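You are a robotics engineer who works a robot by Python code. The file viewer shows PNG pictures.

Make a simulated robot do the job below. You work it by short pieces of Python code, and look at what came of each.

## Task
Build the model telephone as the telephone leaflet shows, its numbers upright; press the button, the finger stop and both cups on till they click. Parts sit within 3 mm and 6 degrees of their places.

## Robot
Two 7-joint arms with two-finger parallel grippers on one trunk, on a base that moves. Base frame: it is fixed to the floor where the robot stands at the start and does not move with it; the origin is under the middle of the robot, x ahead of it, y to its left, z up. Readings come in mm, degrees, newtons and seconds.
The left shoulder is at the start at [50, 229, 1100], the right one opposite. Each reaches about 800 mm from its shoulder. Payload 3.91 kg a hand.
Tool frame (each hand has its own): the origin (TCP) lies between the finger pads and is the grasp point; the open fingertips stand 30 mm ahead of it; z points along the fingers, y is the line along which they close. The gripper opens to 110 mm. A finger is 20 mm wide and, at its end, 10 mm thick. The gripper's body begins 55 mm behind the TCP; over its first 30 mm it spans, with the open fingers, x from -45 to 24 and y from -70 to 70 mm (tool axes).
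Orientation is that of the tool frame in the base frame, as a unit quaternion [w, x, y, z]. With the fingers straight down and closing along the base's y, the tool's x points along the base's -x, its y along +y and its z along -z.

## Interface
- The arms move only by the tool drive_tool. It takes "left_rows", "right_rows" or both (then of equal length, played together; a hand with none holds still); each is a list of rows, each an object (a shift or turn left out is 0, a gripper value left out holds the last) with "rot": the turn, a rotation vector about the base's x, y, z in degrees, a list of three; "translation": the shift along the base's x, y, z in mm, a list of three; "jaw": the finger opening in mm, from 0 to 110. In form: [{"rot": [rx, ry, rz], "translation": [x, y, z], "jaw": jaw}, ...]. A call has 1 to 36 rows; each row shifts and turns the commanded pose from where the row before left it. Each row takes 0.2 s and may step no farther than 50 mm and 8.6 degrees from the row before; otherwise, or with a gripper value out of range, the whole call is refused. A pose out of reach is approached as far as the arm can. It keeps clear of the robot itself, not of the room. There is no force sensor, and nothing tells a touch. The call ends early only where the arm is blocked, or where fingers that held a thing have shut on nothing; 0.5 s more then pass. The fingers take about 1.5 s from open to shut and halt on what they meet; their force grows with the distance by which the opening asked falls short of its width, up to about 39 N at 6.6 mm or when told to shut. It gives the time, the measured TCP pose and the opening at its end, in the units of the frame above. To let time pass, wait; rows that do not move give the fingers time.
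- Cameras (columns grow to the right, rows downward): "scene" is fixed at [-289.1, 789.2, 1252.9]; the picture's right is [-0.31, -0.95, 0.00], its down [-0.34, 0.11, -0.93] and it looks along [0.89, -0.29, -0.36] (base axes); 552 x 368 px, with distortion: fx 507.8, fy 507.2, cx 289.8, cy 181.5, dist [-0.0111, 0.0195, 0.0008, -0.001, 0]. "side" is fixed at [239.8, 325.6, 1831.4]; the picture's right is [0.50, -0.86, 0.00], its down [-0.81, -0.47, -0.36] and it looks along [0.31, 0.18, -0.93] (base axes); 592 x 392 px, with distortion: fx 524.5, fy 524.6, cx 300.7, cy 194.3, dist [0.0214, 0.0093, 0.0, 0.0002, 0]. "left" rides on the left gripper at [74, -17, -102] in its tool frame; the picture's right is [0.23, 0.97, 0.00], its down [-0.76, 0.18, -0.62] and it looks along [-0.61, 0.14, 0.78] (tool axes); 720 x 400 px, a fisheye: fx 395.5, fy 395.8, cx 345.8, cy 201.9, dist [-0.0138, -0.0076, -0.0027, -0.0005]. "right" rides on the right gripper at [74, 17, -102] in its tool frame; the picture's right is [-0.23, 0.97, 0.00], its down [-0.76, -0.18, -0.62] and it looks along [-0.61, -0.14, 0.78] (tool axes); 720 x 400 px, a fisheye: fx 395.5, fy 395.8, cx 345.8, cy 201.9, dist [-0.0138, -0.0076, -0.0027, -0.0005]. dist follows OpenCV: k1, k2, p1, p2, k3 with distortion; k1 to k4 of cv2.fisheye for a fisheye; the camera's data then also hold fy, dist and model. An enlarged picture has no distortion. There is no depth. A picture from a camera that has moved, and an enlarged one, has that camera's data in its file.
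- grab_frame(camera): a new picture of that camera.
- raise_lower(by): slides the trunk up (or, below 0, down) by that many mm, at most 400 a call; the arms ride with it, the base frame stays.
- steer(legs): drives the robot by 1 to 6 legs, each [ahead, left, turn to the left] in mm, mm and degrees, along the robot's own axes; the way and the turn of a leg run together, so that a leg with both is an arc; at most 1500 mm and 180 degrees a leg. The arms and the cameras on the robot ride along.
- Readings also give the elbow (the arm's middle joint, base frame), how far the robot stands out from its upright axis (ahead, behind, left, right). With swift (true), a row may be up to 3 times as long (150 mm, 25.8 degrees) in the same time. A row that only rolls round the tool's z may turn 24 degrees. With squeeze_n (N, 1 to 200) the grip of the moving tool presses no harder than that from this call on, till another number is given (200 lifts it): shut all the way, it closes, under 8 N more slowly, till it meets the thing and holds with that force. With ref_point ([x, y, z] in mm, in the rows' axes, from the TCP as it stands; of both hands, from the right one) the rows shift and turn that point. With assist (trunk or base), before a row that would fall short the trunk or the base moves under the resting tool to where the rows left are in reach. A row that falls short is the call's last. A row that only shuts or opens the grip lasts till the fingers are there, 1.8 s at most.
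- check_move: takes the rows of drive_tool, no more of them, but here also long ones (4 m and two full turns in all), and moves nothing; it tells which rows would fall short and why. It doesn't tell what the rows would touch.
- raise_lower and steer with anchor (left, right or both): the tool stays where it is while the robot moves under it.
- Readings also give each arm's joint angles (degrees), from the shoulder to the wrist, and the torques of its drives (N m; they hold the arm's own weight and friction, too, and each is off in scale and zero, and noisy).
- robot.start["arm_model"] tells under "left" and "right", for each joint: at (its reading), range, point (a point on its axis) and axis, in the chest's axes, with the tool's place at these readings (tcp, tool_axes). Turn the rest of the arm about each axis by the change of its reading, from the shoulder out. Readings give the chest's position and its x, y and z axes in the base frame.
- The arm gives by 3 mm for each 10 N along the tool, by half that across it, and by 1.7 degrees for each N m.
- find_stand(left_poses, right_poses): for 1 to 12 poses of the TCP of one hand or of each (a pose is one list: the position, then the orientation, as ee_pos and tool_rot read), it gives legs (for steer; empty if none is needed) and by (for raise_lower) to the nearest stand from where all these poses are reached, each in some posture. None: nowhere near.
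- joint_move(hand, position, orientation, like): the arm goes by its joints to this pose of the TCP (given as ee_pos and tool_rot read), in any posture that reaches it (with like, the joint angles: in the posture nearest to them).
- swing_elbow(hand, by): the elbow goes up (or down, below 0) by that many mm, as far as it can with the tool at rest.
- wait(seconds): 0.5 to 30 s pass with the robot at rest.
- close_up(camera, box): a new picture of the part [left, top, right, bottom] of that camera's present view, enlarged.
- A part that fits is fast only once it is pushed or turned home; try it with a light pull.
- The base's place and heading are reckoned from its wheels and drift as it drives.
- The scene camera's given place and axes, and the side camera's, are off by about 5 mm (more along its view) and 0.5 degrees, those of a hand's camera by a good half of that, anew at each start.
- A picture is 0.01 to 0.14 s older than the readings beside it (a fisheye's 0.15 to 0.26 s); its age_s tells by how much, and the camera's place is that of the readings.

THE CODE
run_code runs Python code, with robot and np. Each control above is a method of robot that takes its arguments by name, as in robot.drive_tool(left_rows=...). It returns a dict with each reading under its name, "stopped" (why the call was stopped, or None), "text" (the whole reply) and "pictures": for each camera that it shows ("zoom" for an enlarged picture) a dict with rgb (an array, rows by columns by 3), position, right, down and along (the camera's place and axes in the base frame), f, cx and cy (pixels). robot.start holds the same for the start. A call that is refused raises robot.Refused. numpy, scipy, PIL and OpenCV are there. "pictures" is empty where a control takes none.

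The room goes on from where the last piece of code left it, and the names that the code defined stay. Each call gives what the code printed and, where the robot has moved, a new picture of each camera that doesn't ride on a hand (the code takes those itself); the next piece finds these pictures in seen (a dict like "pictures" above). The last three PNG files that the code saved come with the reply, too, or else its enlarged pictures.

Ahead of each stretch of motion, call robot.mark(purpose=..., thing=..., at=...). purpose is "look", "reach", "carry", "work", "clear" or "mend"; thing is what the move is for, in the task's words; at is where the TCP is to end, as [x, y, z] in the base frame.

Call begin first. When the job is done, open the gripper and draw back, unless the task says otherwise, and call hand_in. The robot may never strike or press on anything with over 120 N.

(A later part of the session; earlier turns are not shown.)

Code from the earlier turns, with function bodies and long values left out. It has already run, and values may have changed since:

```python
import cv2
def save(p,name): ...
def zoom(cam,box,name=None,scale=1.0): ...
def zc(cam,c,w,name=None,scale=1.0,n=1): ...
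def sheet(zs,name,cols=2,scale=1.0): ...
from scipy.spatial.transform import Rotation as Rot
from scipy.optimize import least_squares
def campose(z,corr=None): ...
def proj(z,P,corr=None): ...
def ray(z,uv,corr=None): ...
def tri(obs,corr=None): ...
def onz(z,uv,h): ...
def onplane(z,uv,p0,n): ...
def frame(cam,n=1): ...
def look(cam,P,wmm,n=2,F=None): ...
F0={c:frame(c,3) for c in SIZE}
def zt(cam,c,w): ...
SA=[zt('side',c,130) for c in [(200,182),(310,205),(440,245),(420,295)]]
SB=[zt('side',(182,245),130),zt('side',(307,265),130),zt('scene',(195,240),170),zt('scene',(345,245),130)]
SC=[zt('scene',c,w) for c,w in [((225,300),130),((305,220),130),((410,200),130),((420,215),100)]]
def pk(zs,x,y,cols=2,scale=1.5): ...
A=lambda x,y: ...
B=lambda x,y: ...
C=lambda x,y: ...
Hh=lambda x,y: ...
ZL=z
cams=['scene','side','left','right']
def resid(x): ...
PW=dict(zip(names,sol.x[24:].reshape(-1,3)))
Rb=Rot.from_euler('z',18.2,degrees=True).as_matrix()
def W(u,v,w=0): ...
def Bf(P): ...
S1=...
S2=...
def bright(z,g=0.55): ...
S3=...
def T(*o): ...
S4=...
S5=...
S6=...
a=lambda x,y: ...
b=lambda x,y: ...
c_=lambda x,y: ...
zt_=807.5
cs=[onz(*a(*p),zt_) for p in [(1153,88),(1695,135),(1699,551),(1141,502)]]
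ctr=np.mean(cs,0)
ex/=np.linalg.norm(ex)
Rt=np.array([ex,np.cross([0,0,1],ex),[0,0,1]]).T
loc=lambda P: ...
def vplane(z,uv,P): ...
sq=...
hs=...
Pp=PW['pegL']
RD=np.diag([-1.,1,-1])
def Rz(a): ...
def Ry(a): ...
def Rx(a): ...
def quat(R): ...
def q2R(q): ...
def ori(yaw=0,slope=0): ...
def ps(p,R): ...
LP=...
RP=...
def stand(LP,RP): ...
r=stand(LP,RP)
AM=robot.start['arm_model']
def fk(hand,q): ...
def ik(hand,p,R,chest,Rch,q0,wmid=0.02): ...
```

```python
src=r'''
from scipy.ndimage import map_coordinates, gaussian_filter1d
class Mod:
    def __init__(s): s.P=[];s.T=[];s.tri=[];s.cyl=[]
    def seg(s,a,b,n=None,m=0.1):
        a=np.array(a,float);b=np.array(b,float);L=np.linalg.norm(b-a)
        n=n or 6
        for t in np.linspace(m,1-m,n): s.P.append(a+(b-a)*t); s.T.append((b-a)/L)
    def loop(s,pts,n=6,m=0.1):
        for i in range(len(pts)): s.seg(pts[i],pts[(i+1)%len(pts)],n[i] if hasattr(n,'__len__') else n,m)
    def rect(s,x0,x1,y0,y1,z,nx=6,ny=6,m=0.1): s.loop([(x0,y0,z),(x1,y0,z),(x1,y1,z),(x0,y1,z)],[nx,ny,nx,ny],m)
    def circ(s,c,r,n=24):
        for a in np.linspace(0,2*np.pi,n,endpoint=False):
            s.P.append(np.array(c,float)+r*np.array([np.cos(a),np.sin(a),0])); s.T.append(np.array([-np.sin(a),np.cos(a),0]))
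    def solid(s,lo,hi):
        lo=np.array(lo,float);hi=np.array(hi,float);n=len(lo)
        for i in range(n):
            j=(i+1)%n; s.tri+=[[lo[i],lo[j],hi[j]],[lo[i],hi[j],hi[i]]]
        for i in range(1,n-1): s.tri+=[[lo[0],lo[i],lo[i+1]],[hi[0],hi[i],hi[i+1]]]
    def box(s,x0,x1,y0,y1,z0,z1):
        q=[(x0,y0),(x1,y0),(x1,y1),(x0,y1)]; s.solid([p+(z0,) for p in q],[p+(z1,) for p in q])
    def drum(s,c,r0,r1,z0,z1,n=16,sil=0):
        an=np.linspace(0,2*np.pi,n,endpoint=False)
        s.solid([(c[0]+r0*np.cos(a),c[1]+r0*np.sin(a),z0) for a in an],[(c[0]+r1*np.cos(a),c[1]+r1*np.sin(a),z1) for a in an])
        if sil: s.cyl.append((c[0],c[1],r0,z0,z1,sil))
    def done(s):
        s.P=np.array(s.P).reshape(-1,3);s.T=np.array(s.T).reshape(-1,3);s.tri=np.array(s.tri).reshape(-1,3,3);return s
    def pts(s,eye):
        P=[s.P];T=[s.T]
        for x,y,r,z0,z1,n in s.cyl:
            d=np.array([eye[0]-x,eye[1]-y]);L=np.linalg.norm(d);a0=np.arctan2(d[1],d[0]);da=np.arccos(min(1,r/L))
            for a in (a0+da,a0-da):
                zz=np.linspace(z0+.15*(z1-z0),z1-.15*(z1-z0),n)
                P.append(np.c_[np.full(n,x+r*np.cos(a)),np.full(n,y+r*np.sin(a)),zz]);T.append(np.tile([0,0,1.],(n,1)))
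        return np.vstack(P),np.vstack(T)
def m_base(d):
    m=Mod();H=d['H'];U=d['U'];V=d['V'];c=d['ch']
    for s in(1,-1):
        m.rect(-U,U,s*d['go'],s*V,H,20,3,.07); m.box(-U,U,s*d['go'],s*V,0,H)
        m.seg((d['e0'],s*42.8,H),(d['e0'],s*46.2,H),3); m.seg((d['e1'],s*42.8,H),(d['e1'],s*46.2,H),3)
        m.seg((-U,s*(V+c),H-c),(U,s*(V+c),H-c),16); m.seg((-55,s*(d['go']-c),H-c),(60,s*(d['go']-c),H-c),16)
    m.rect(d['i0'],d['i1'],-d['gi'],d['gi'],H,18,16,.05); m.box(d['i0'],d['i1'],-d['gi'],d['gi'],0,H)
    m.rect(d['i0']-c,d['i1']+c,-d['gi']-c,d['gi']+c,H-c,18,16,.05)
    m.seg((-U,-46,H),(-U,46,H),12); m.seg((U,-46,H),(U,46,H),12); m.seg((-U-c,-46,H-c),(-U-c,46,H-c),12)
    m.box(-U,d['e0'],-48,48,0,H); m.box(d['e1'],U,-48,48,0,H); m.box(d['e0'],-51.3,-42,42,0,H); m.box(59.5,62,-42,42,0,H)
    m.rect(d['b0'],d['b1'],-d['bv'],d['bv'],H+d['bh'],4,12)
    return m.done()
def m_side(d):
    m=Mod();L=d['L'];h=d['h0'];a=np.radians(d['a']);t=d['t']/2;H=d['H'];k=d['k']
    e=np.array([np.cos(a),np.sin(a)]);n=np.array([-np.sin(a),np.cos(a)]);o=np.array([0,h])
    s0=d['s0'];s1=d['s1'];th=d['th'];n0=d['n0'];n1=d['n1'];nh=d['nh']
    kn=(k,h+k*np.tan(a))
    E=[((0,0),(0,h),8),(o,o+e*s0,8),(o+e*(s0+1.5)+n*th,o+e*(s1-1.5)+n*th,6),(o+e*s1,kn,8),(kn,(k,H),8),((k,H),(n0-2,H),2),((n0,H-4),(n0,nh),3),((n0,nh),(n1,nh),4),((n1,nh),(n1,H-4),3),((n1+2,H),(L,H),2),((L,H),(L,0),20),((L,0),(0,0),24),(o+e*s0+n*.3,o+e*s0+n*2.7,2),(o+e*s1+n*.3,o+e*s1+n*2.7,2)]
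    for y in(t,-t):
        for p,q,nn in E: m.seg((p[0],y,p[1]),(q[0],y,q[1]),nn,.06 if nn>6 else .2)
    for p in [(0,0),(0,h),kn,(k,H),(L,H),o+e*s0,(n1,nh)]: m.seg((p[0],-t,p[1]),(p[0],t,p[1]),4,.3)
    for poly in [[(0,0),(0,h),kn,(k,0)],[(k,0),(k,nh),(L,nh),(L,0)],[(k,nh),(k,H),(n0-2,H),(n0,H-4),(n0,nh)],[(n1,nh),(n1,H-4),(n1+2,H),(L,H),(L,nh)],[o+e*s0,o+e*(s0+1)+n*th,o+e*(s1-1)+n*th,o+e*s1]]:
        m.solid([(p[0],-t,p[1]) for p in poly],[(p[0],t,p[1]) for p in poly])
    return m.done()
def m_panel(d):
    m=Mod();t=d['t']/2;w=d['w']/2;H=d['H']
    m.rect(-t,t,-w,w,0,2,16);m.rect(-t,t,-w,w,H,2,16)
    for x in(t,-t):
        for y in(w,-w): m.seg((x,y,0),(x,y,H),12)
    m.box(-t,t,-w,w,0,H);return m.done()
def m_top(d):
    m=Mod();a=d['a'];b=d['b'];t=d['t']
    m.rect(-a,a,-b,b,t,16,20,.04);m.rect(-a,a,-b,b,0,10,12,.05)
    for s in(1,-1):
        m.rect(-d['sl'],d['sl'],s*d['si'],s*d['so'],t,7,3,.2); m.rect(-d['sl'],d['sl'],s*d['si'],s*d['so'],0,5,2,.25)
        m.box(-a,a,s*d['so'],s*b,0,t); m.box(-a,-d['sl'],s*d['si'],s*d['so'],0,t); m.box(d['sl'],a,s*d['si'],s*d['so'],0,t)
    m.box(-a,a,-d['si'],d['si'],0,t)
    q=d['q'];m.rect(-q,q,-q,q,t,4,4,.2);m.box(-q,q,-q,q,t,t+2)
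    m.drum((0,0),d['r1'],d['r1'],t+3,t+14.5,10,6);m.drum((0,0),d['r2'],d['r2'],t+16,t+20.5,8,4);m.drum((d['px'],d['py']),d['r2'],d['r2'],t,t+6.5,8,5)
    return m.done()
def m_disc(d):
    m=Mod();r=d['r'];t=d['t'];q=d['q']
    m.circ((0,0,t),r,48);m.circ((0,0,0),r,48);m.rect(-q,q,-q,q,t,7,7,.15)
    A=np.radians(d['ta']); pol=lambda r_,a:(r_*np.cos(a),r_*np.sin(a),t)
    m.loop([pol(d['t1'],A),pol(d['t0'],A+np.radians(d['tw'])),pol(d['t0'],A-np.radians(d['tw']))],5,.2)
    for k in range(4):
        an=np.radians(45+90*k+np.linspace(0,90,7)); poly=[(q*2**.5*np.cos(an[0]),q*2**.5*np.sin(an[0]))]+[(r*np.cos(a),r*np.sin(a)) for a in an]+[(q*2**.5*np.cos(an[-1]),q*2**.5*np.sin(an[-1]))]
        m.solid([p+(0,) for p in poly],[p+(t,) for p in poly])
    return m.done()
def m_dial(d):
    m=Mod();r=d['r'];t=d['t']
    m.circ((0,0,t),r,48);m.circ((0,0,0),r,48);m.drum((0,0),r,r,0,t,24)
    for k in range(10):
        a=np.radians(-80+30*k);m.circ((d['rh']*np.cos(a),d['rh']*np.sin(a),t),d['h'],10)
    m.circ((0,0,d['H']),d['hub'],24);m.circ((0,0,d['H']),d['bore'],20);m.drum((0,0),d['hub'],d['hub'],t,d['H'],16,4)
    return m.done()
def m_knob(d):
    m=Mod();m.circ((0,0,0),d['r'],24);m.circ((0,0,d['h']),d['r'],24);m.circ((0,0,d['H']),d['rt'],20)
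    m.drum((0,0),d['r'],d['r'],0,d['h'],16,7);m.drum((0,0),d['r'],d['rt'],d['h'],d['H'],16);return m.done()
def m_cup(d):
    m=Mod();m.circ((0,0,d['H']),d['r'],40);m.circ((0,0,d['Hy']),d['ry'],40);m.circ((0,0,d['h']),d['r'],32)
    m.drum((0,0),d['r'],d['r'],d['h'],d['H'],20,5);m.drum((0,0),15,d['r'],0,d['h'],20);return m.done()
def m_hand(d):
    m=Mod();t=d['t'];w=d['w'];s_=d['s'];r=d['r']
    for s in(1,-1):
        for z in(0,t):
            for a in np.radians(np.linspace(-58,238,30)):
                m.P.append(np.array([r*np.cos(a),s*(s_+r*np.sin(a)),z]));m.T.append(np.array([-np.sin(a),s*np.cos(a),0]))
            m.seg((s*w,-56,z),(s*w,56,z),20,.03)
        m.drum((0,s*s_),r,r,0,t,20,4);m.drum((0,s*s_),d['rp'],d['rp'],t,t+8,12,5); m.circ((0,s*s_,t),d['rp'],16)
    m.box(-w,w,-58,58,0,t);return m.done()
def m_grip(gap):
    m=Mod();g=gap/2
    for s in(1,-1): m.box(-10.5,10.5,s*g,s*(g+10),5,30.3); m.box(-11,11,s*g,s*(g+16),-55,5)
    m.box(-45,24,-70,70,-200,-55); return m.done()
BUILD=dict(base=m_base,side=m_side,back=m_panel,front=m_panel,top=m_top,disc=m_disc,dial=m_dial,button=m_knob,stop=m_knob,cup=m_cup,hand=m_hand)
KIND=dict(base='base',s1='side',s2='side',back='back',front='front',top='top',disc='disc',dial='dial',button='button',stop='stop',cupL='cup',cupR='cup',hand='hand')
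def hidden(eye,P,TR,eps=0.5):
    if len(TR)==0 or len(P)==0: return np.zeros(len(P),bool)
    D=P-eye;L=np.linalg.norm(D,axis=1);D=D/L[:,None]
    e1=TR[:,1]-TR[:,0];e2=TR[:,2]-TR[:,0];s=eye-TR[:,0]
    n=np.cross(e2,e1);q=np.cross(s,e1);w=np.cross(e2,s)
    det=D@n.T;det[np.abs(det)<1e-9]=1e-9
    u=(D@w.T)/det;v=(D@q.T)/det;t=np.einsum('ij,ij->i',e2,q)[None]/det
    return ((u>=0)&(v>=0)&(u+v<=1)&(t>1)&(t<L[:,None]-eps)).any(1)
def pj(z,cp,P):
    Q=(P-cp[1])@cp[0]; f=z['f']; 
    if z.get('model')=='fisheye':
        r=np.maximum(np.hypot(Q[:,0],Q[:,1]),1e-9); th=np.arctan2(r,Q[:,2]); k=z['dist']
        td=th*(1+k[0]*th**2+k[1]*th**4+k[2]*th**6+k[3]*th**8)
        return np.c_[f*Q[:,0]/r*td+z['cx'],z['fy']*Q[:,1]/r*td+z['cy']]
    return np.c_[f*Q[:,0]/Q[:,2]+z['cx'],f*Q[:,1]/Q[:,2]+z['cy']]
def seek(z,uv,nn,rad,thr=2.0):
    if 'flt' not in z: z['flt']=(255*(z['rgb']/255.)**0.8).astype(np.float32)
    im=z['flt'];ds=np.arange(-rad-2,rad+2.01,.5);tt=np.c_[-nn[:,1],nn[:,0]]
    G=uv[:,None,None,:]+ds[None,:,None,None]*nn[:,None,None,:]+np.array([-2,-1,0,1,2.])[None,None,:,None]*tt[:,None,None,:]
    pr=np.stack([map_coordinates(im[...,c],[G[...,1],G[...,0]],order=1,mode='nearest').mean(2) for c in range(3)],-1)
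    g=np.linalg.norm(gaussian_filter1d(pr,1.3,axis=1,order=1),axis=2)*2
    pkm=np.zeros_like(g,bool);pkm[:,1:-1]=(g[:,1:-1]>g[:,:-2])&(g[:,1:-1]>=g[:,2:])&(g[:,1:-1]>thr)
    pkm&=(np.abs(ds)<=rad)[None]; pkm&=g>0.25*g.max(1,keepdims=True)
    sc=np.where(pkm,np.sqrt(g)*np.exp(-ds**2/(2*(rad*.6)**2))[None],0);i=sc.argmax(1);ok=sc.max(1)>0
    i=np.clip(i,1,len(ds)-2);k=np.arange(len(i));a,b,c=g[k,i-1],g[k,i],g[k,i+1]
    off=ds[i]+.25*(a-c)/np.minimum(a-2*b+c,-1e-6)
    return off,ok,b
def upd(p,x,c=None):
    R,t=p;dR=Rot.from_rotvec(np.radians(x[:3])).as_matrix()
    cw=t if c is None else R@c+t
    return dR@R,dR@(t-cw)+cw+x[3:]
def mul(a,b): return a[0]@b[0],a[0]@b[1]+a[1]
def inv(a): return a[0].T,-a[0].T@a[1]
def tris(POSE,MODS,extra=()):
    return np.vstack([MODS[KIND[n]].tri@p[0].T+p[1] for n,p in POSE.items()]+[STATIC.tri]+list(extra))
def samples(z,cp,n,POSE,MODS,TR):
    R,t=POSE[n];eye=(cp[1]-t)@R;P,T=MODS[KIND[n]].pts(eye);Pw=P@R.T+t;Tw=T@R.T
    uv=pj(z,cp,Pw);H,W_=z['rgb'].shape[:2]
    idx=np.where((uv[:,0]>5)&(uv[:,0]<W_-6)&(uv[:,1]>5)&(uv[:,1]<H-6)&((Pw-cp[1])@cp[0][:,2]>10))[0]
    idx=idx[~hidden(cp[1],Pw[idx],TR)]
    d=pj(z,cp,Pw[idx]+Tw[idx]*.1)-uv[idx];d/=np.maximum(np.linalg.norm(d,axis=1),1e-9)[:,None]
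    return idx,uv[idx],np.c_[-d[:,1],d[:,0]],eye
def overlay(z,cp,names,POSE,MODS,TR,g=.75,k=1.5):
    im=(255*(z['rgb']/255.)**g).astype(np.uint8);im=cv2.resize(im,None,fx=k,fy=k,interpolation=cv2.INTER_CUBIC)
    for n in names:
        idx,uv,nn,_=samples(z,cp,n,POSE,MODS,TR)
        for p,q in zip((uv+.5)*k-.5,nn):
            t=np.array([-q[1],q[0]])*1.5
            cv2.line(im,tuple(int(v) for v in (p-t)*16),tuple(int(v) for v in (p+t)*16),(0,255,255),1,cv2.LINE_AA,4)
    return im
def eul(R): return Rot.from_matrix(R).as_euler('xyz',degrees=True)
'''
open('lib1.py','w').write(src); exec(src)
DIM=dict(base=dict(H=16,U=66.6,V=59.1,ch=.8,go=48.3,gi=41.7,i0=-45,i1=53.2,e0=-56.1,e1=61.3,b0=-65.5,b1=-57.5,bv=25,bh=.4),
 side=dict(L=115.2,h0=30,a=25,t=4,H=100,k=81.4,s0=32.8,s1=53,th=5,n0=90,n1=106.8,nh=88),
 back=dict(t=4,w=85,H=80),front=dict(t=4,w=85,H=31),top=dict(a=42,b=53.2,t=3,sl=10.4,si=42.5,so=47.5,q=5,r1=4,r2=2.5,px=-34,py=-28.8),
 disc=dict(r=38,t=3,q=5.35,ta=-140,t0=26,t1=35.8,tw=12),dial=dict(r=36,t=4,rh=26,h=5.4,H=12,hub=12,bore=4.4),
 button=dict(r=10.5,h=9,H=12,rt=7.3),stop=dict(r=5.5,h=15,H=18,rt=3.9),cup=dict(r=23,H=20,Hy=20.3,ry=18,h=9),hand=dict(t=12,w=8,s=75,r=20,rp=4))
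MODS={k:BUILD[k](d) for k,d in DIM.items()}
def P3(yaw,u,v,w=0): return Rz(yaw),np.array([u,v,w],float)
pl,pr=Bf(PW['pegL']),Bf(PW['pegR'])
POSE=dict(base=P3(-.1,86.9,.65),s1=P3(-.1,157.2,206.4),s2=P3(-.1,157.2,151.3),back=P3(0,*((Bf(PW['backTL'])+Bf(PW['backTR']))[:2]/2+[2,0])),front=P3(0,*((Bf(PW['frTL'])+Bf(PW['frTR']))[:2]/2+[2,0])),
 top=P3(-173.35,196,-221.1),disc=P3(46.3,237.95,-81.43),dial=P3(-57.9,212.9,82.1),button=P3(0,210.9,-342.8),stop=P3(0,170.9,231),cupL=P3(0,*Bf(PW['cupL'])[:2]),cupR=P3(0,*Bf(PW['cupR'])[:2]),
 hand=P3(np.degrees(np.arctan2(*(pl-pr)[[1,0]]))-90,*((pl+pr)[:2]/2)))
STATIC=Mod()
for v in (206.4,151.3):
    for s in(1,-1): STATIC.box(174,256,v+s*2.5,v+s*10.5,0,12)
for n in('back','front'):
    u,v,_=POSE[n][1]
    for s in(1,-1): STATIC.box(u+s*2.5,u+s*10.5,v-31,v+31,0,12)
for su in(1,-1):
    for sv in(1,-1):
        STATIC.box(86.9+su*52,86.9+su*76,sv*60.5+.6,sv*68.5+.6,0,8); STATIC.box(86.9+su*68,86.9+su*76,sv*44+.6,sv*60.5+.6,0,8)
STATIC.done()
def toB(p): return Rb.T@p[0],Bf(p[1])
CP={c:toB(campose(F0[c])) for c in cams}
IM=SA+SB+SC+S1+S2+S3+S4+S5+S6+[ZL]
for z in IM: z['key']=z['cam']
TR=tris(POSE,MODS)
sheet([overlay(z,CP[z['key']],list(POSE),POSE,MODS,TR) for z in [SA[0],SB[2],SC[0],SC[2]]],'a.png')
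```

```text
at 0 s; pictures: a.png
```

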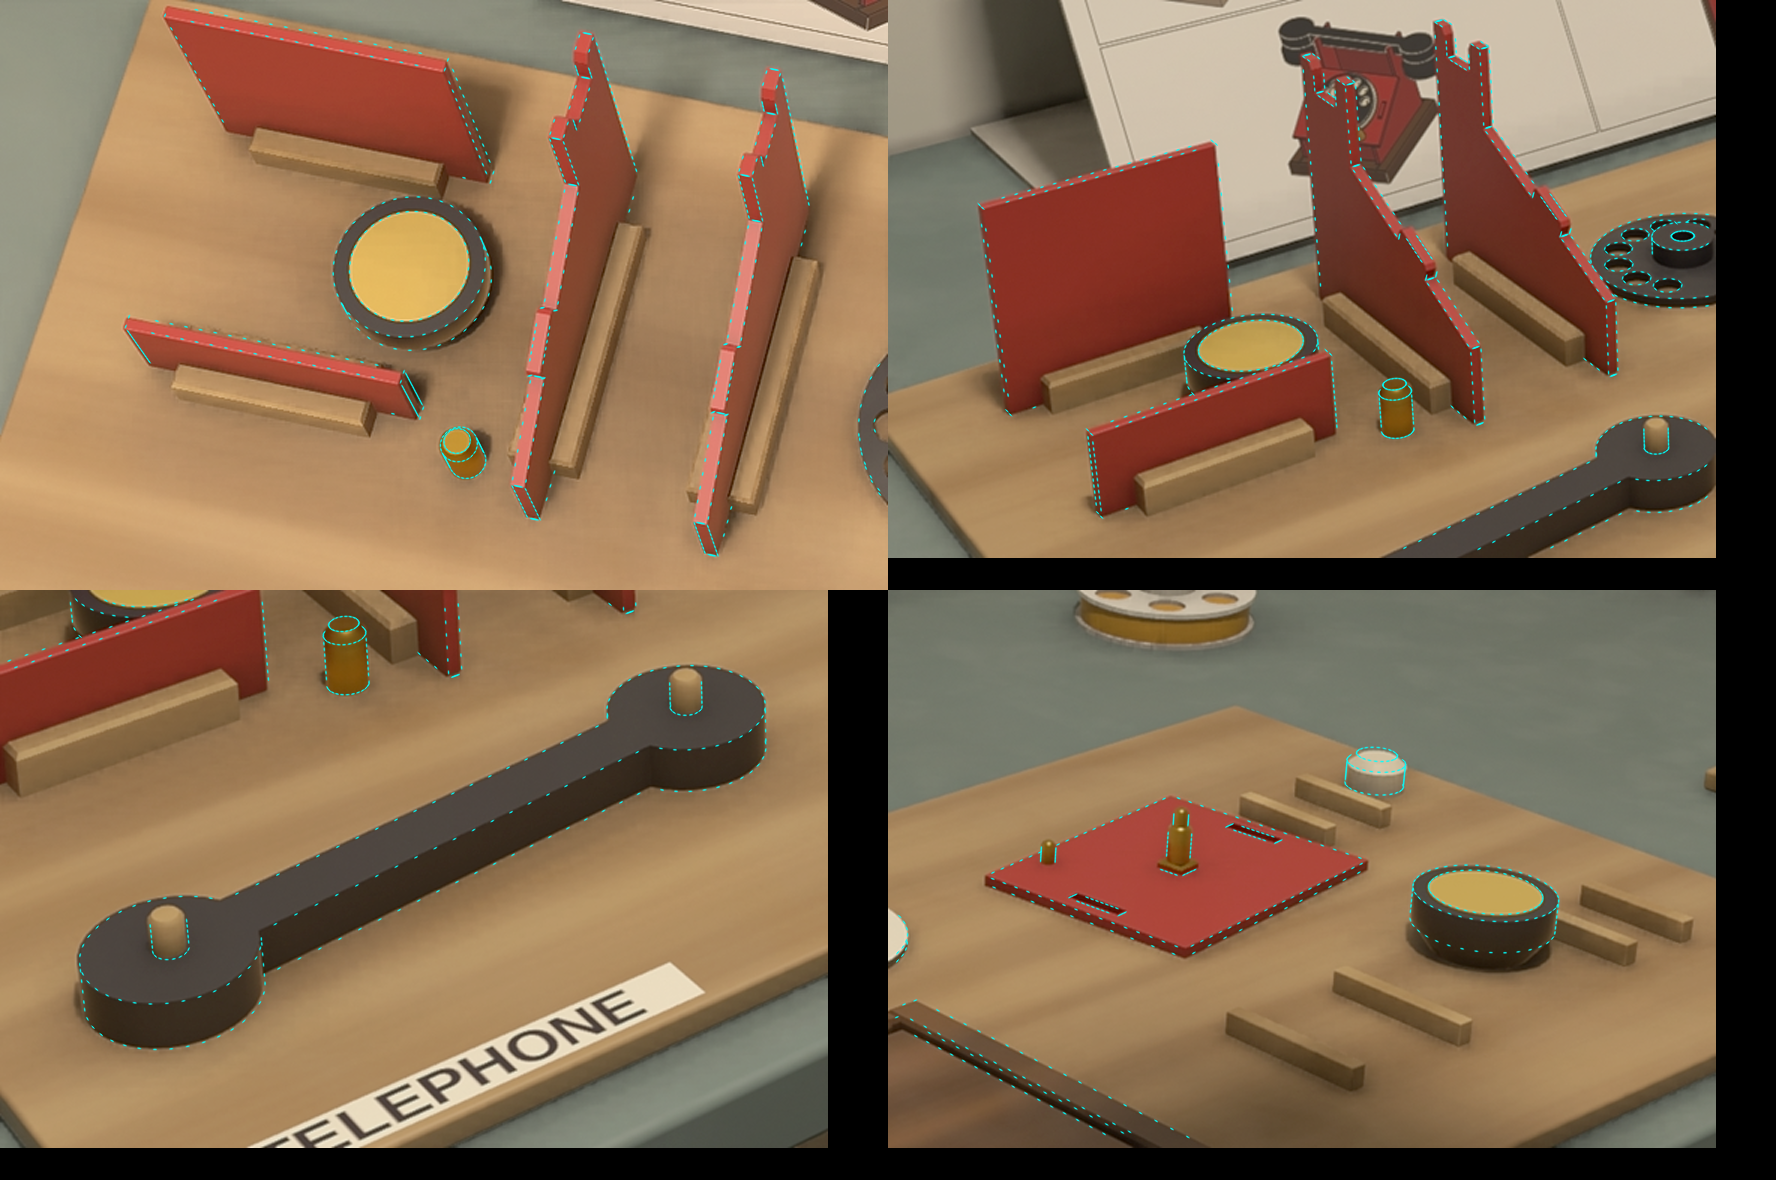

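```python
src=r'''
CEN=dict(side=np.array([58,0,35.]),back=np.array([0,0,40.]),front=np.array([0,0,15.]))
def fit(IM,fcams={},fparts={},fdims={},use=None,rads=(5,3,2,2),extra=(),sig=.35,verbose=True,thr=2.0):
    """fcams: key->(sig_rot,sig_pos); fparts: name->6 sigmas (0 = fixed); fdims: kind->{dim:sigma}. Updates CP, POSE, DIM."""
    use=use or list(POSE)
    par=[]
    for k,s in fcams.items(): par+=[('c',k,i,s[i//3]) for i in range(6)]
    for n,s in fparts.items(): par+=[('p',n,i,s[i]) for i in range(6) if s[i]>0]
    for k,dd in fdims.items(): par+=[('d',k,a,s) for a,s in dd.items()]
    tot=np.zeros(len(par));sg=np.array([p[3] for p in par])
    for rad in rads:
        TR=tris(POSE,MODS,extra);obs=[]
        for z in IM:
            cp=CP[z['key']];TRz=np.vstack([TR,z['occ']]) if 'occ' in z else TR
            for n in z.get('use',use):
                if n not in use: continue
                idx,uv,nn,eye=samples(z,cp,n,POSE,MODS,TRz)
                if len(idx)==0: continue
                ppm=z['f']/np.linalg.norm(eye-CEN.get(KIND[n],0)); k=max(1,ppm/6)
                off,ok,g=seek(z,uv,nn,round(rad*k),thr)
                if ok.sum(): obs.append((z,n,idx[ok],(uv+nn*off[:,None])[ok],nn[ok],eye,np.hypot(sig,ppm*.05)))
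        for it in range(3):
            alt={j:BUILD[p[1]]({**DIM[p[1]],p[2]:DIM[p[1]][p[2]]+.01}) for j,p in enumerate(par) if p[0]=='d'}
            Hh_=np.diag(1/sg**2);b=-tot/sg**2;st={}
            for z,n,idx,m,nn,eye,s in obs:
                kd=KIND[n];Pl=MODS[kd].pts(eye)[0][idx];cp=CP[z['key']];ps_=POSE[n]
                f=lambda cp,ps_,Pl:((pj(z,cp,Pl@ps_[0].T+ps_[1])-m)*nn).sum(1)
                r=f(cp,ps_,Pl);J=[];js=[]
                for j,p in enumerate(par):
                    if p[0]=='c' and p[1]==z['key']: J.append((f(upd(cp,np.eye(6)[p[2]]*.001),ps_,Pl)-r)/.001)
                    elif p[0]=='p' and p[1]==n: J.append((f(cp,upd(ps_,np.eye(6)[p[2]]*.001,CEN.get(kd)),Pl)-r)/.001)
                    elif p[0]=='d' and p[1]==kd: J.append((f(cp,ps_,alt[j].pts(eye)[0][idx])-r)/.01)
                    else: continue
                    js.append(j)
                st.setdefault((z['key'],n),[]).extend(r)
                if not js: continue
                c=max(s*1.5,s/sig*(rad-1.5)*.35);J=np.array(J).T;w=1/(1+(r/c)**2)/s**2/4
                Hh_[np.ix_(js,js)]+=J.T@(J*w[:,None]);b[js]-=J.T@(r*w)
            if not par: break
            dx=np.linalg.solve(Hh_,b);tot+=dx
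            for k in fcams: CP[k]=upd(CP[k],np.array([dx[j] for j,p in enumerate(par) if p[:2]==('c',k)]))
            for n in fparts:
                x=np.zeros(6)
                for j,p in enumerate(par):
                    if p[:2]==('p',n): x[p[2]]=dx[j]
                POSE[n]=upd(POSE[n],x,CEN.get(KIND[n]))
            for j,p in enumerate(par):
                if p[0]=='d': DIM[p[1]][p[2]]+=dx[j]
            for k in fdims: MODS[k]=BUILD[k](DIM[k])
    sd=np.sqrt(np.diag(np.linalg.inv(Hh_))) if par else []
    if verbose:
        print(' '.join(f"{k[0]}/{k[1]}:{len(v)}|{np.median(np.abs(v)):.2f}" for k,v in st.items()))
        for n in fparts: print(n,eul(POSE[n][0]),POSE[n][1],'sd',np.array([sd[j] for j,p in enumerate(par) if p[:2]==('p',n)]))
        for k in fcams: print(k,'moved',np.array([tot[j] for j,p in enumerate(par) if p[:2]==('c',k)]),'sd',np.array([sd[j] for j,p in enumerate(par) if p[:2]==('c',k)]))
        for k in fdims: print(k,{a:round(float(v),2) for a,v in DIM[k].items()})
def show(IM,name='a.png',cols=2,extra=(),names=None,g=.75):
    TR=tris(POSE,MODS,extra)
    sheet([overlay(z,CP[z['key']],names or list(POSE),POSE,MODS,np.vstack([TR,z['occ']]) if 'occ' in z else TR,g=g,k=1.5 if z['cam'] in('side','scene') else 1.23) for z in IM],name,cols)
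'''
open('lib2.py','w').write(src); exec(src)
import time; t0=time.time()
def gtri(T,gap): return m_grip(gap).tri@T[0].T+T[1]
for z in IM:
    if z['cam'] in('left','right'):
        h=z['cam']; z['occ']=gtri(toB((q2R(robot.start[h+'_tool_rot']),np.array(robot.start[h+'_ee_pos']))),110)
PL=[0,0,3,3,3,0];RN=[0,0,0,3,3,0]
fp={n:(RN if n in('button','stop','cupL','cupR') else PL) for n in POSE if n!='base'}
fc={c:(1,10) for c in cams}
fit(IM,fc,fp,rads=(4,3),verbose=False)
fd={k:{a:.5 for a in d} for k,d in DIM.items()}; del fd['hand']['s']
fit(IM,fc,fp,fd,rads=(3,2,2))
print(time.time()-t0)
show([S3[0],S3[2],S3[3],S4[0]],'a.png',g=.55)
```

```text
side/s1:380|0.11 side/s2:404|0.12 side/back:107|0.13 side/front:106|0.10 side/dial:489|0.15 side/stop:183|0.17 side/cupL:214|0.08 side/base:601|0.25 side/disc:210|0.13 side/top:409|0.10 side/button:69|0.09 side/cupR:138|0.09 side/hand:195|0.08 scene/s1:390|0.17 scene/s2:458|0.15 scene/back:69|0.21 scene/front:142|0.21 scene/dial:730|0.23 scene/stop:213|0.39 scene/cupL:177|0.21 scene/hand:283|0.13 scene/base:754|0.30 scene/top:541|0.17 scene/disc:359|0.25 scene/button:170|0.24 scene/cupR:195|0.14 left/base:796|0.27 left/dial:268|0.18 left/disc:102|0.14 right/disc:110|0.10 right/button:67|0.18 right/top:19|0.28 right/cupR:79|0.15 left/front:5|0.62 left/stop:16|0.36 left/hand:77|0.19 left/top:40|0.08
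s1 [ 0.    0.   -0.12] [157.32 205.65   0.  ] sd [0.02 0.06 0.07]
s2 [ 0.   0.  -0.1] [157.2  150.63   0.  ] sd [0.02 0.05 0.06]
back [ 0.    0.   -0.17] [262.62 290.46   0.  ] sd [0.09 0.1  0.11]
front [ 0.    0.   -0.16] [182.52 290.6    0.  ] sd [0.07 0.09 0.11]
top [   0.      0.   -173.44] [ 195.21 -221.16    0.  ] sd [0.03 0.07 0.09]
disc [ 0.    0.   46.32] [237.39 -81.85   0.  ] sd [0.32 0.07 0.05]
dial [  0.     0.   -57.92] [212.63  81.35   0.  ] sd [0.04 0.06 0.04]
button [0. 0. 0.] [ 209.05 -342.48    0.  ] sd [0.11 0.14]
stop [0. 0. 0.] [170.66 229.98   0.  ] sd [0.07 0.08]
cupL [0. 0. 0.] [221.49 258.54   0.  ] sd [0.08 0.09]
cupR [0. 0. 0.] [  94.26 -255.91    0.  ] sd [0.07 0.1 ]
hand [0.   0.   5.45] [ 84.66 251.15   0.  ] sd [0.02 0.06 0.08]
scene moved [-0.08 -0.04 -0.    0.17  0.29 -1.54] sd [0.01 0.01 0.01 0.26 0.23 0.24]
side moved [-0.03 -0.13  0.02 -2.29  0.33 -0.82] sd [0.02 0.03 0.01 0.58 0.35 0.41]
left moved [-0.08  0.01 -0.01  0.02  0.55  0.15] sd [0.01 0.02 0.01 0.14 0.12 0.21]
right moved [ 0.01 -0.03  0.03  0.08 -0.35 -0.34] sd [0.03 0.04 0.02 0.25 0.29 0.38]
base {'H': 15.87, 'U': 66.56, 'V': 59.04, 'ch': 1.12, 'go': 48.29, 'gi': 41.73, 'i0': -44.76, 'i1': 53.73, 'e0': -56.28, 'e1': 61.51, 'b0': -65.57, 'b1': -57.43, 'bv': 25.09, 'bh': 0.49}
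side {'L': 114.99, 'h0': 29.91, 'a': 25.01, 't': 4.07, 'H': 99.96, 'k': 81.04, 's0': 32.94, 's1': 53.04, 'th': 5.94, 'n0': 89.29, 'n1': 106.75, 'nh': 87.91}
back {'t': 3.97, 'w': 84.49, 'H': 79.6}
front {'t': 4.04, 'w': 84.51, 'H': 30.57}
top {'a': 42.03, 'b': 53.04, 't': 3.89, 'sl': 10.36, 'si': 42.45, 'so': 47.54, 'q': 4.97, 'r1': 3.93, 'r2': 2.43, 'px': -34.06, 'py': -28.7}
disc {'r': 38.07, 't': 2.84, 'q': 5.33, 'ta': -139.99, 't0': 25.97, 't1': 35.66, 'tw': 11.95}
dial {'r': 36.0, 't': 3.89, 'rh': 26.0, 'h': 5.48, 'H': 11.93, 'hub': 12.0, 'bore': 4.34}
button {'r': 10.47, 'h': 8.83, 'H': 11.87, 'rt': 7.0}
stop {'r': 5.58, 'h': 14.26, 'H': 17.87, 'rt': 3.97}
cup {'r': 22.96, 'H': 19.87, 'Hy': 20.03, 'ry': 18.04, 'h': 9.76}
hand {'t': 11.92, 'w': 8.02, 's': 75.0, 'r': 19.95, 'rp': 3.98}
7.153205394744873
at 0 s; pictures: a.png
```

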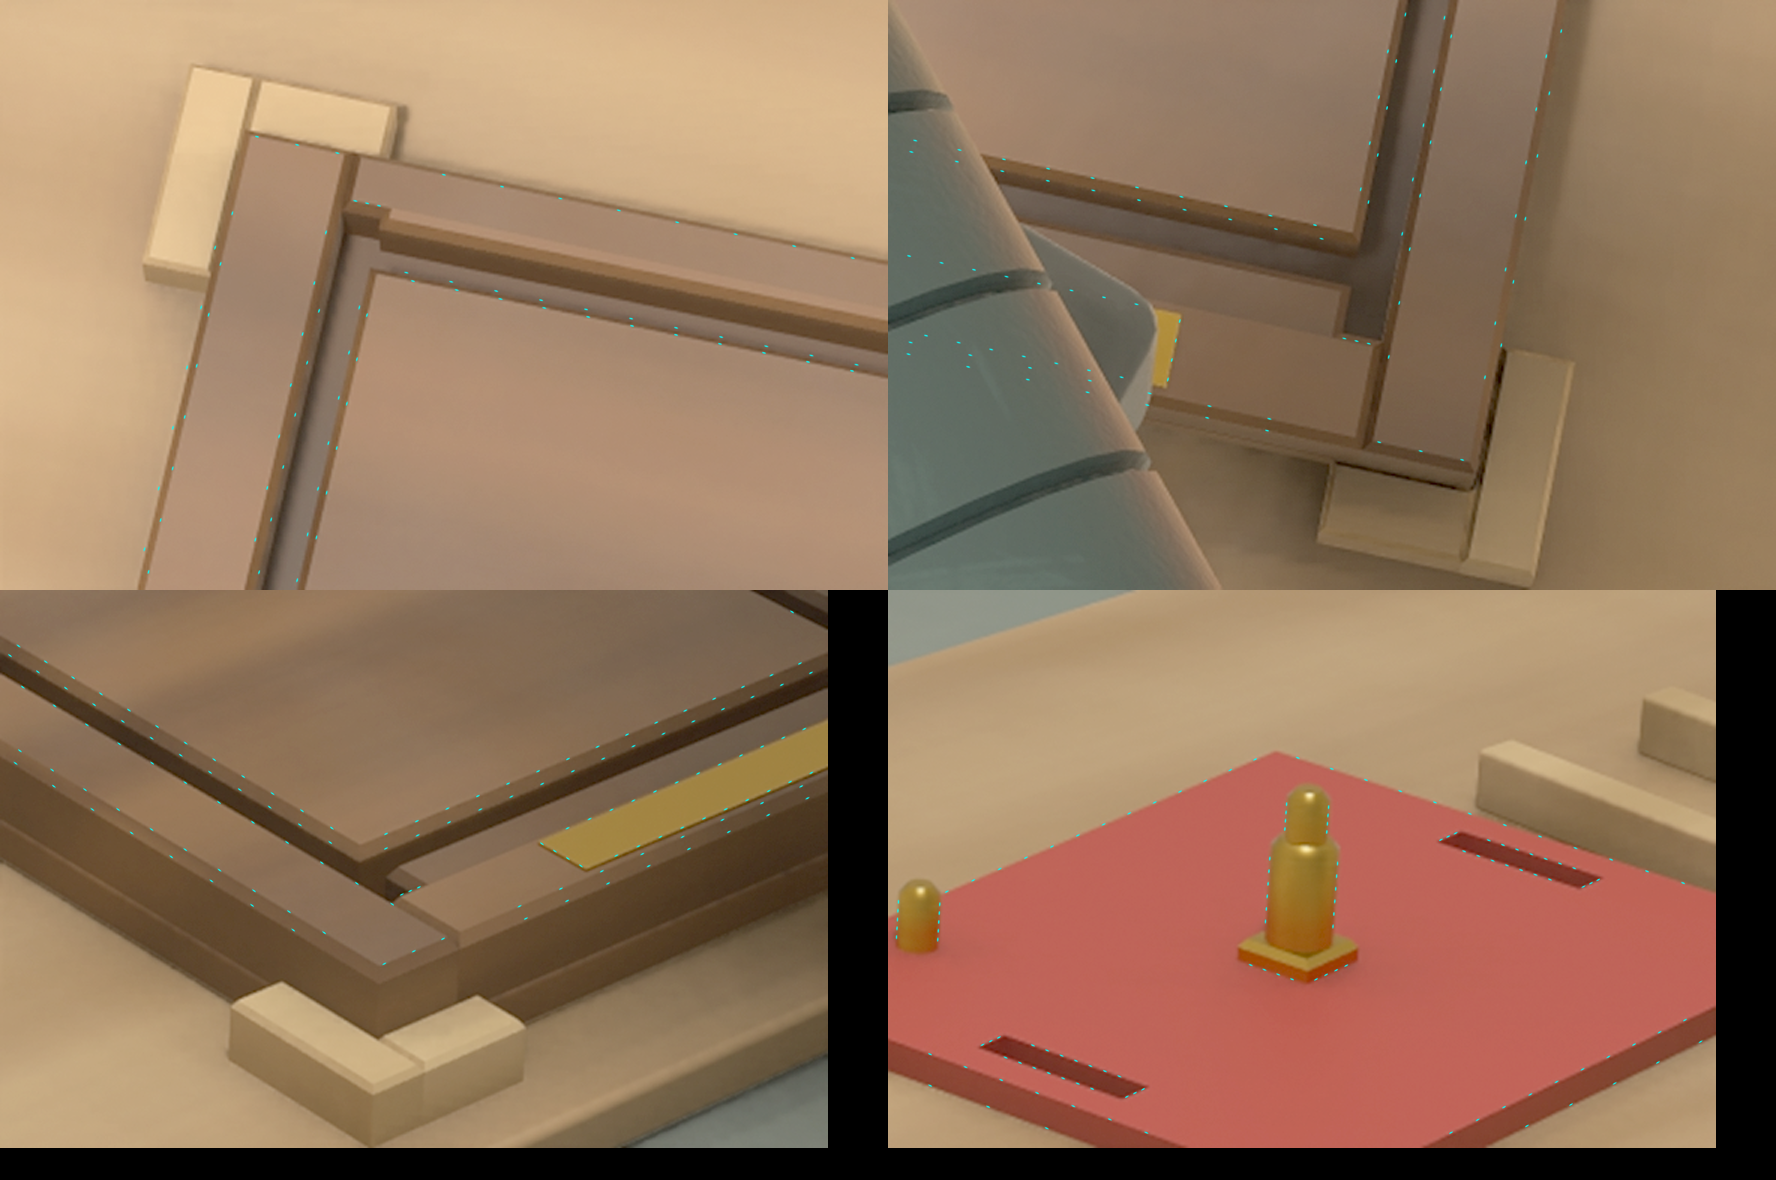

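```python
DIM['base'].update(H=16,U=66.5,V=59,ch=1,go=48.3,gi=41.7,i0=-44.7,i1=53.7,e0=-56.3,e1=61.3,b0=-65.5,b1=-57.5,bv=25,bh=.5)
DIM['side'].update(L=115,h0=30,a=25,t=4,H=100,k=81,s0=33,s1=53,th=6,n0=89.25,n1=106.75,nh=88)
DIM['back'].update(t=3.9,w=84.55,H=79.75);DIM['front'].update(t=3.9,w=84.55,H=30.7)
DIM['top'].update(a=42,b=53,t=4,sl=10.4,si=42.5,so=47.5,q=5,r1=3.97,r2=2.47)
DIM['disc'].update(r=38,t=3,q=5.35,ta=-140);DIM['dial'].update(r=36,t=4,rh=26,h=5.5,H=12,hub=12,bore=4.35)
DIM['button'].update(r=10.5,h=9,H=12,rt=7);DIM['stop'].update(r=5.5,h=15,H=18,rt=4);DIM['cup'].update(r=23,H=20,Hy=20.15,ry=18,h=10);DIM['hand'].update(t=12,w=8,r=20,rp=4)
MODS={k:BUILD[k](d) for k,d in DIM.items()}
fit(IM,fc,fp,rads=(2,2))
def rayB(z,uv):
    R,t=CP[z['key']]; d=R@np.array([(uv[0]-z['cx'])/z['f'],(uv[1]-z['cy'])/z['f'],1]); return t,d/np.linalg.norm(d)
def planeB(z,uv,p0,n):
    t,d=rayB(z,uv); return t+d*np.dot(np.array(p0)-t,n)/np.dot(d,n)
def triB(*obs):
    A_=np.zeros((3,3)); b_=np.zeros(3); rs=[rayB(z,uv) for z,uv in obs]
    for t,d in rs:
        M=np.eye(3)-np.outer(d,d); A_+=M; b_+=M@t
    P=np.linalg.solve(A_,b_); return P,[round(float(np.linalg.norm(np.cross(P-t,d))),2) for t,d in rs]
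print('floor',planeB(*pk(S3,1494,291,2,1.6),[86.9+59.3,0,0],[1,0,0]),planeB(*pk(S3,700,327,2,1.6),[86.9+59.3,0,0],[1,0,0]))
HE={}
FT={}
for h in('left','right'):
    Tt=(q2R(robot.start[h+'_tool_rot']),np.array(robot.start[h+'_ee_pos']))
    HE[h]=mul(inv(Tt),(F0[h]['Rc'],F0[h]['position'])); print(h,HE[h][1],HE[h][0].round(4).tolist())
    x=mul(inv(toB(Tt)),CP[h]); print(x[1],np.degrees(Rot.from_matrix(x[0]@HE[h][0].T).as_rotvec()))
    FT[h]=[look(h,Tt[0]@np.array([0,s*55,18])+Tt[1],45,F=F0[h]) for s in(-1,1)]
sheet([bright(z,.6) for z in FT['left']+FT['right']],'a.png')
Tt=(q2R(robot.start['right_tool_rot']),np.array(robot.start['right_ee_pos']))
zz=look('scene',Tt[0]@np.array([0,0,10])+Tt[1],200,F=F0['scene']); sheet([bright(zz,.6)],'b.png',1,2)
```

```text
side/s1:379|0.16 side/s2:404|0.16 side/back:107|0.13 side/front:106|0.12 side/dial:487|0.15 side/stop:183|0.20 side/cupL:215|0.13 side/base:603|0.30 side/disc:209|0.17 side/top:409|0.13 side/button:68|0.08 side/cupR:138|0.11 side/hand:196|0.13 scene/s1:390|0.18 scene/s2:458|0.16 scene/back:75|0.31 scene/front:145|0.23 scene/dial:734|0.24 scene/stop:210|0.41 scene/cupL:178|0.25 scene/hand:283|0.21 scene/base:711|0.30 scene/top:540|0.20 scene/disc:359|0.30 scene/button:167|0.27 scene/cupR:195|0.16 left/base:783|0.26 left/dial:268|0.19 left/disc:103|0.20 right/disc:111|0.13 right/button:66|0.20 right/top:19|0.27 right/cupR:78|0.14 left/front:5|0.53 left/stop:15|0.49 left/hand:77|0.22 left/top:41|0.11
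s1 [ 0.    0.   -0.12] [157.32 205.56   0.  ] sd [0.02 0.05 0.03]
s2 [ 0.    0.   -0.11] [157.19 150.56   0.  ] sd [0.02 0.04 0.03]
back [ 0.    0.   -0.19] [262.56 290.37   0.  ] sd [0.08 0.08 0.06]
front [ 0.    0.   -0.16] [182.48 290.49   0.  ] sd [0.07 0.07 0.04]
top [   0.      0.   -173.44] [ 195.16 -221.04    0.  ] sd [0.03 0.05 0.04]
disc [ 0.    0.   46.33] [237.29 -81.78   0.  ] sd [0.08 0.03 0.03]
dial [  0.     0.   -57.93] [212.6   81.31   0.  ] sd [0.04 0.03 0.03]
button [0. 0. 0.] [ 208.96 -342.26    0.  ] sd [0.09 0.06]
stop [0. 0. 0.] [170.63 229.9    0.  ] sd [0.06 0.04]
cupL [0. 0. 0.] [221.45 258.44   0.  ] sd [0.06 0.04]
cupR [0. 0. 0.] [  94.22 -255.74    0.  ] sd [0.06 0.05]
hand [0.   0.   5.46] [ 84.72 251.06   0.  ] sd [0.02 0.06 0.03]
scene moved [ 0.01 -0.    0.01  0.13 -0.29  0.  ] sd [0.   0.01 0.01 0.16 0.15 0.12]
side moved [ 0.02  0.   -0.    0.17 -0.24 -0.42] sd [0.02 0.03 0.01 0.45 0.3  0.19]
left moved [ 0.01 -0.01  0.01  0.14 -0.1  -0.16] sd [0.01 0.02 0.01 0.08 0.11 0.1 ]
right moved [-0.01 -0.01 -0.01  0.    0.34 -0.14] sd [0.02 0.03 0.02 0.23 0.22 0.29]
floor [146.2  -42.36   6.9 ] [146.2   11.31   5.94]
left [  73.44  -17.75 -103.14] [[0.2247, -0.762, -0.6073], [0.9744, 0.1766, 0.1389], [0.0014, -0.623, 0.7822]]
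[  72.97  -14.61 -101.1 ] [ 0.39 -0.01 -0.09]
right [  73.7   17.9 -102.7] [[-0.2264, -0.762, -0.6067], [0.974, -0.1776, -0.1403], [-0.0009, -0.6227, 0.7824]]
[  73.77   18.19 -100.88] [-0.13  0.01  0.2 ]
at 0 s; pictures: a.png, b.png
```

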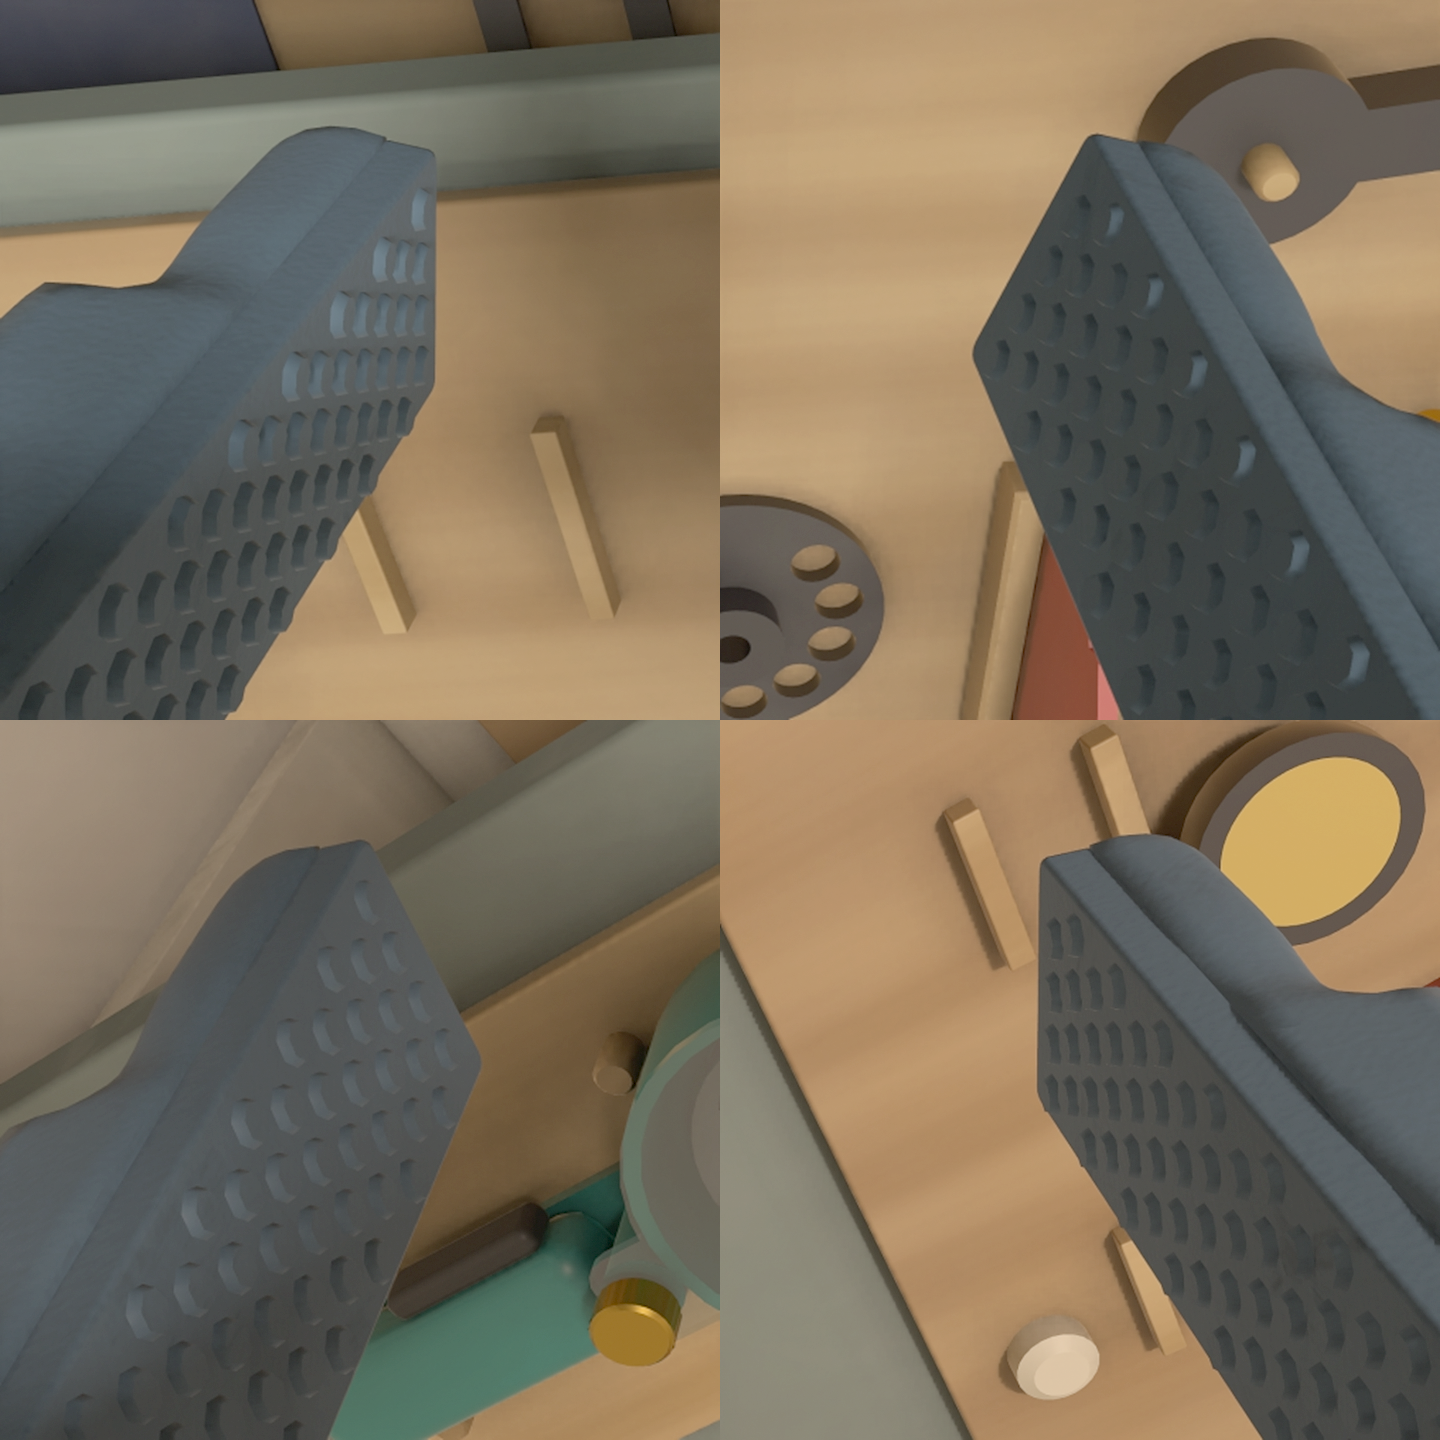

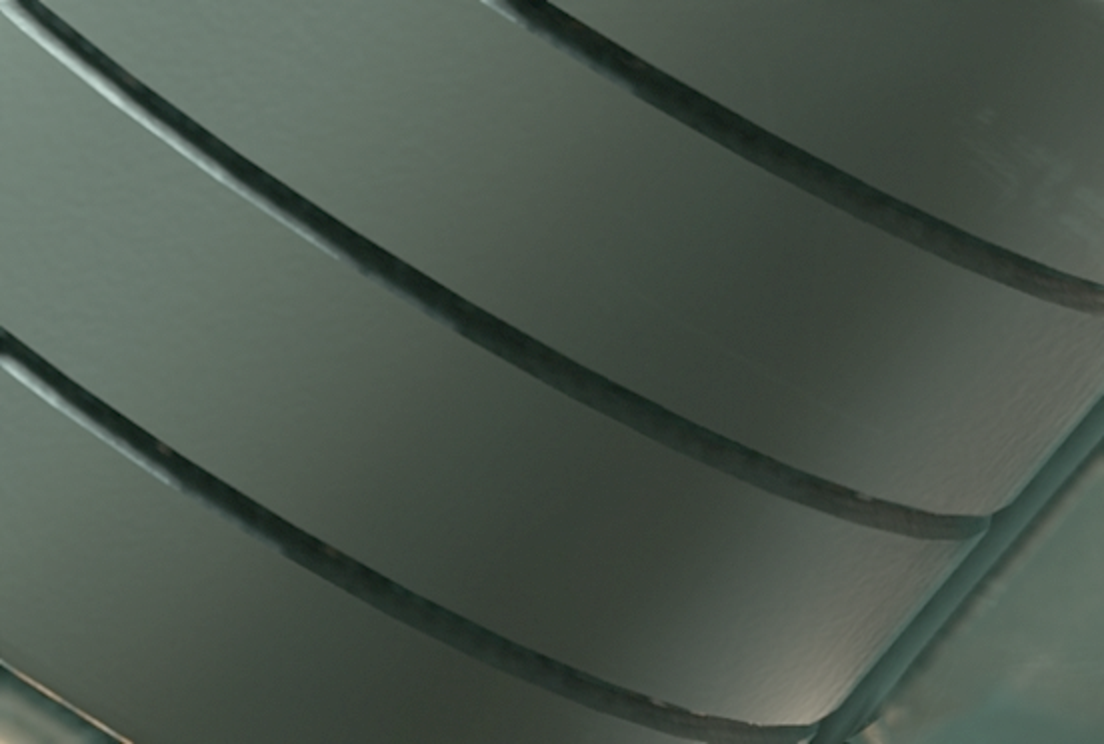

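```python
allF=FT['left']+FT['right']
obsF={'left':[((10,-55,30),(436,151)),((-10,-55,30),(434,390)),((10,55,30),(1093,132)),((-10,55,30),(971,353))],
      'right':[((10,-55,30),(366,838)),((-10,-55,30),(483,1061)),((10,55,30),(1040,859)),((-10,55,30),(1037,1099))]}
HE0=dict(HE)
for h in obsF:
    Tt=(q2R(robot.start[h+'_tool_rot']),np.array(robot.start[h+'_ee_pos']))
    X0=mul(inv(toB(Tt)),CP[h])
    def f(x):
        X=upd(X0,x[:6]); r=[]
        for P,p in obsF[h]:
            z,uv=pk(allF,*p,2,1); P=np.array(P,float); P[0]*=x[6]/10
            r+=list((pj(z,X,P[None])[0]-uv)/1.5)
        return np.r_[r,x[:3]/.1,x[3:6]/5]
    s=least_squares(f,np.r_[np.zeros(6),10]); HE[h]=upd(X0,s.x[:6]); print(h,s.x,s.fun[:8],HE[h][1])
    Tc=mul(CP[h],inv(HE[h])); print('tool by cam',Tc[1],'reading',toB(Tt)[1])
Tc=mul(CP['left'],inv(HE['left']))
ims=[]
for h,cam in(('left','scene'),('right','side')):
  Tc=mul(CP[h],inv(HE[h]))
  for s in(1,-1):
    P=np.array([[x,s*55,zz_] for x in(-10,10) for zz_ in(30,20,10,0)])@Tc[0].T+Tc[1]
    z=look(cam,W(*P.mean(0)),110,F=F0[cam]); im=cv2.resize(bright(z,.6),None,fx=1.5,fy=1.5,interpolation=cv2.INTER_CUBIC)
    for p in (pj(z,CP[cam],P)+.5)*1.5-.5: cv2.circle(im,tuple(int(v) for v in p*16),24,(255,255,0),-1,cv2.LINE_AA,4)
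    ims.append(im)
sheet(ims,'a.png')
```

```text
left [ 0.04 -0.01 -0.13 -1.77 -1.88 -0.39  9.66] [-0.55  0.63  0.47 -0.11 -0.5  -0.95  0.66  0.47] [  71.2   -16.49 -101.49]
tool by cam [-68.74   1.12 274.02] reading [-67.64  -1.13 274.4 ]
right [ 0.1  -0.01 -0.18 -3.5  -3.22 -1.21  9.6 ] [ 0.07  0.09  0.15  1.02 -0.26 -0.11  0.03 -1.04] [  70.26   14.97 -102.09]
tool by cam [ -80.46 -398.52  312.65] reading [ -78.07 -402.66  313.9 ]
at 0 s; pictures: a.png
```

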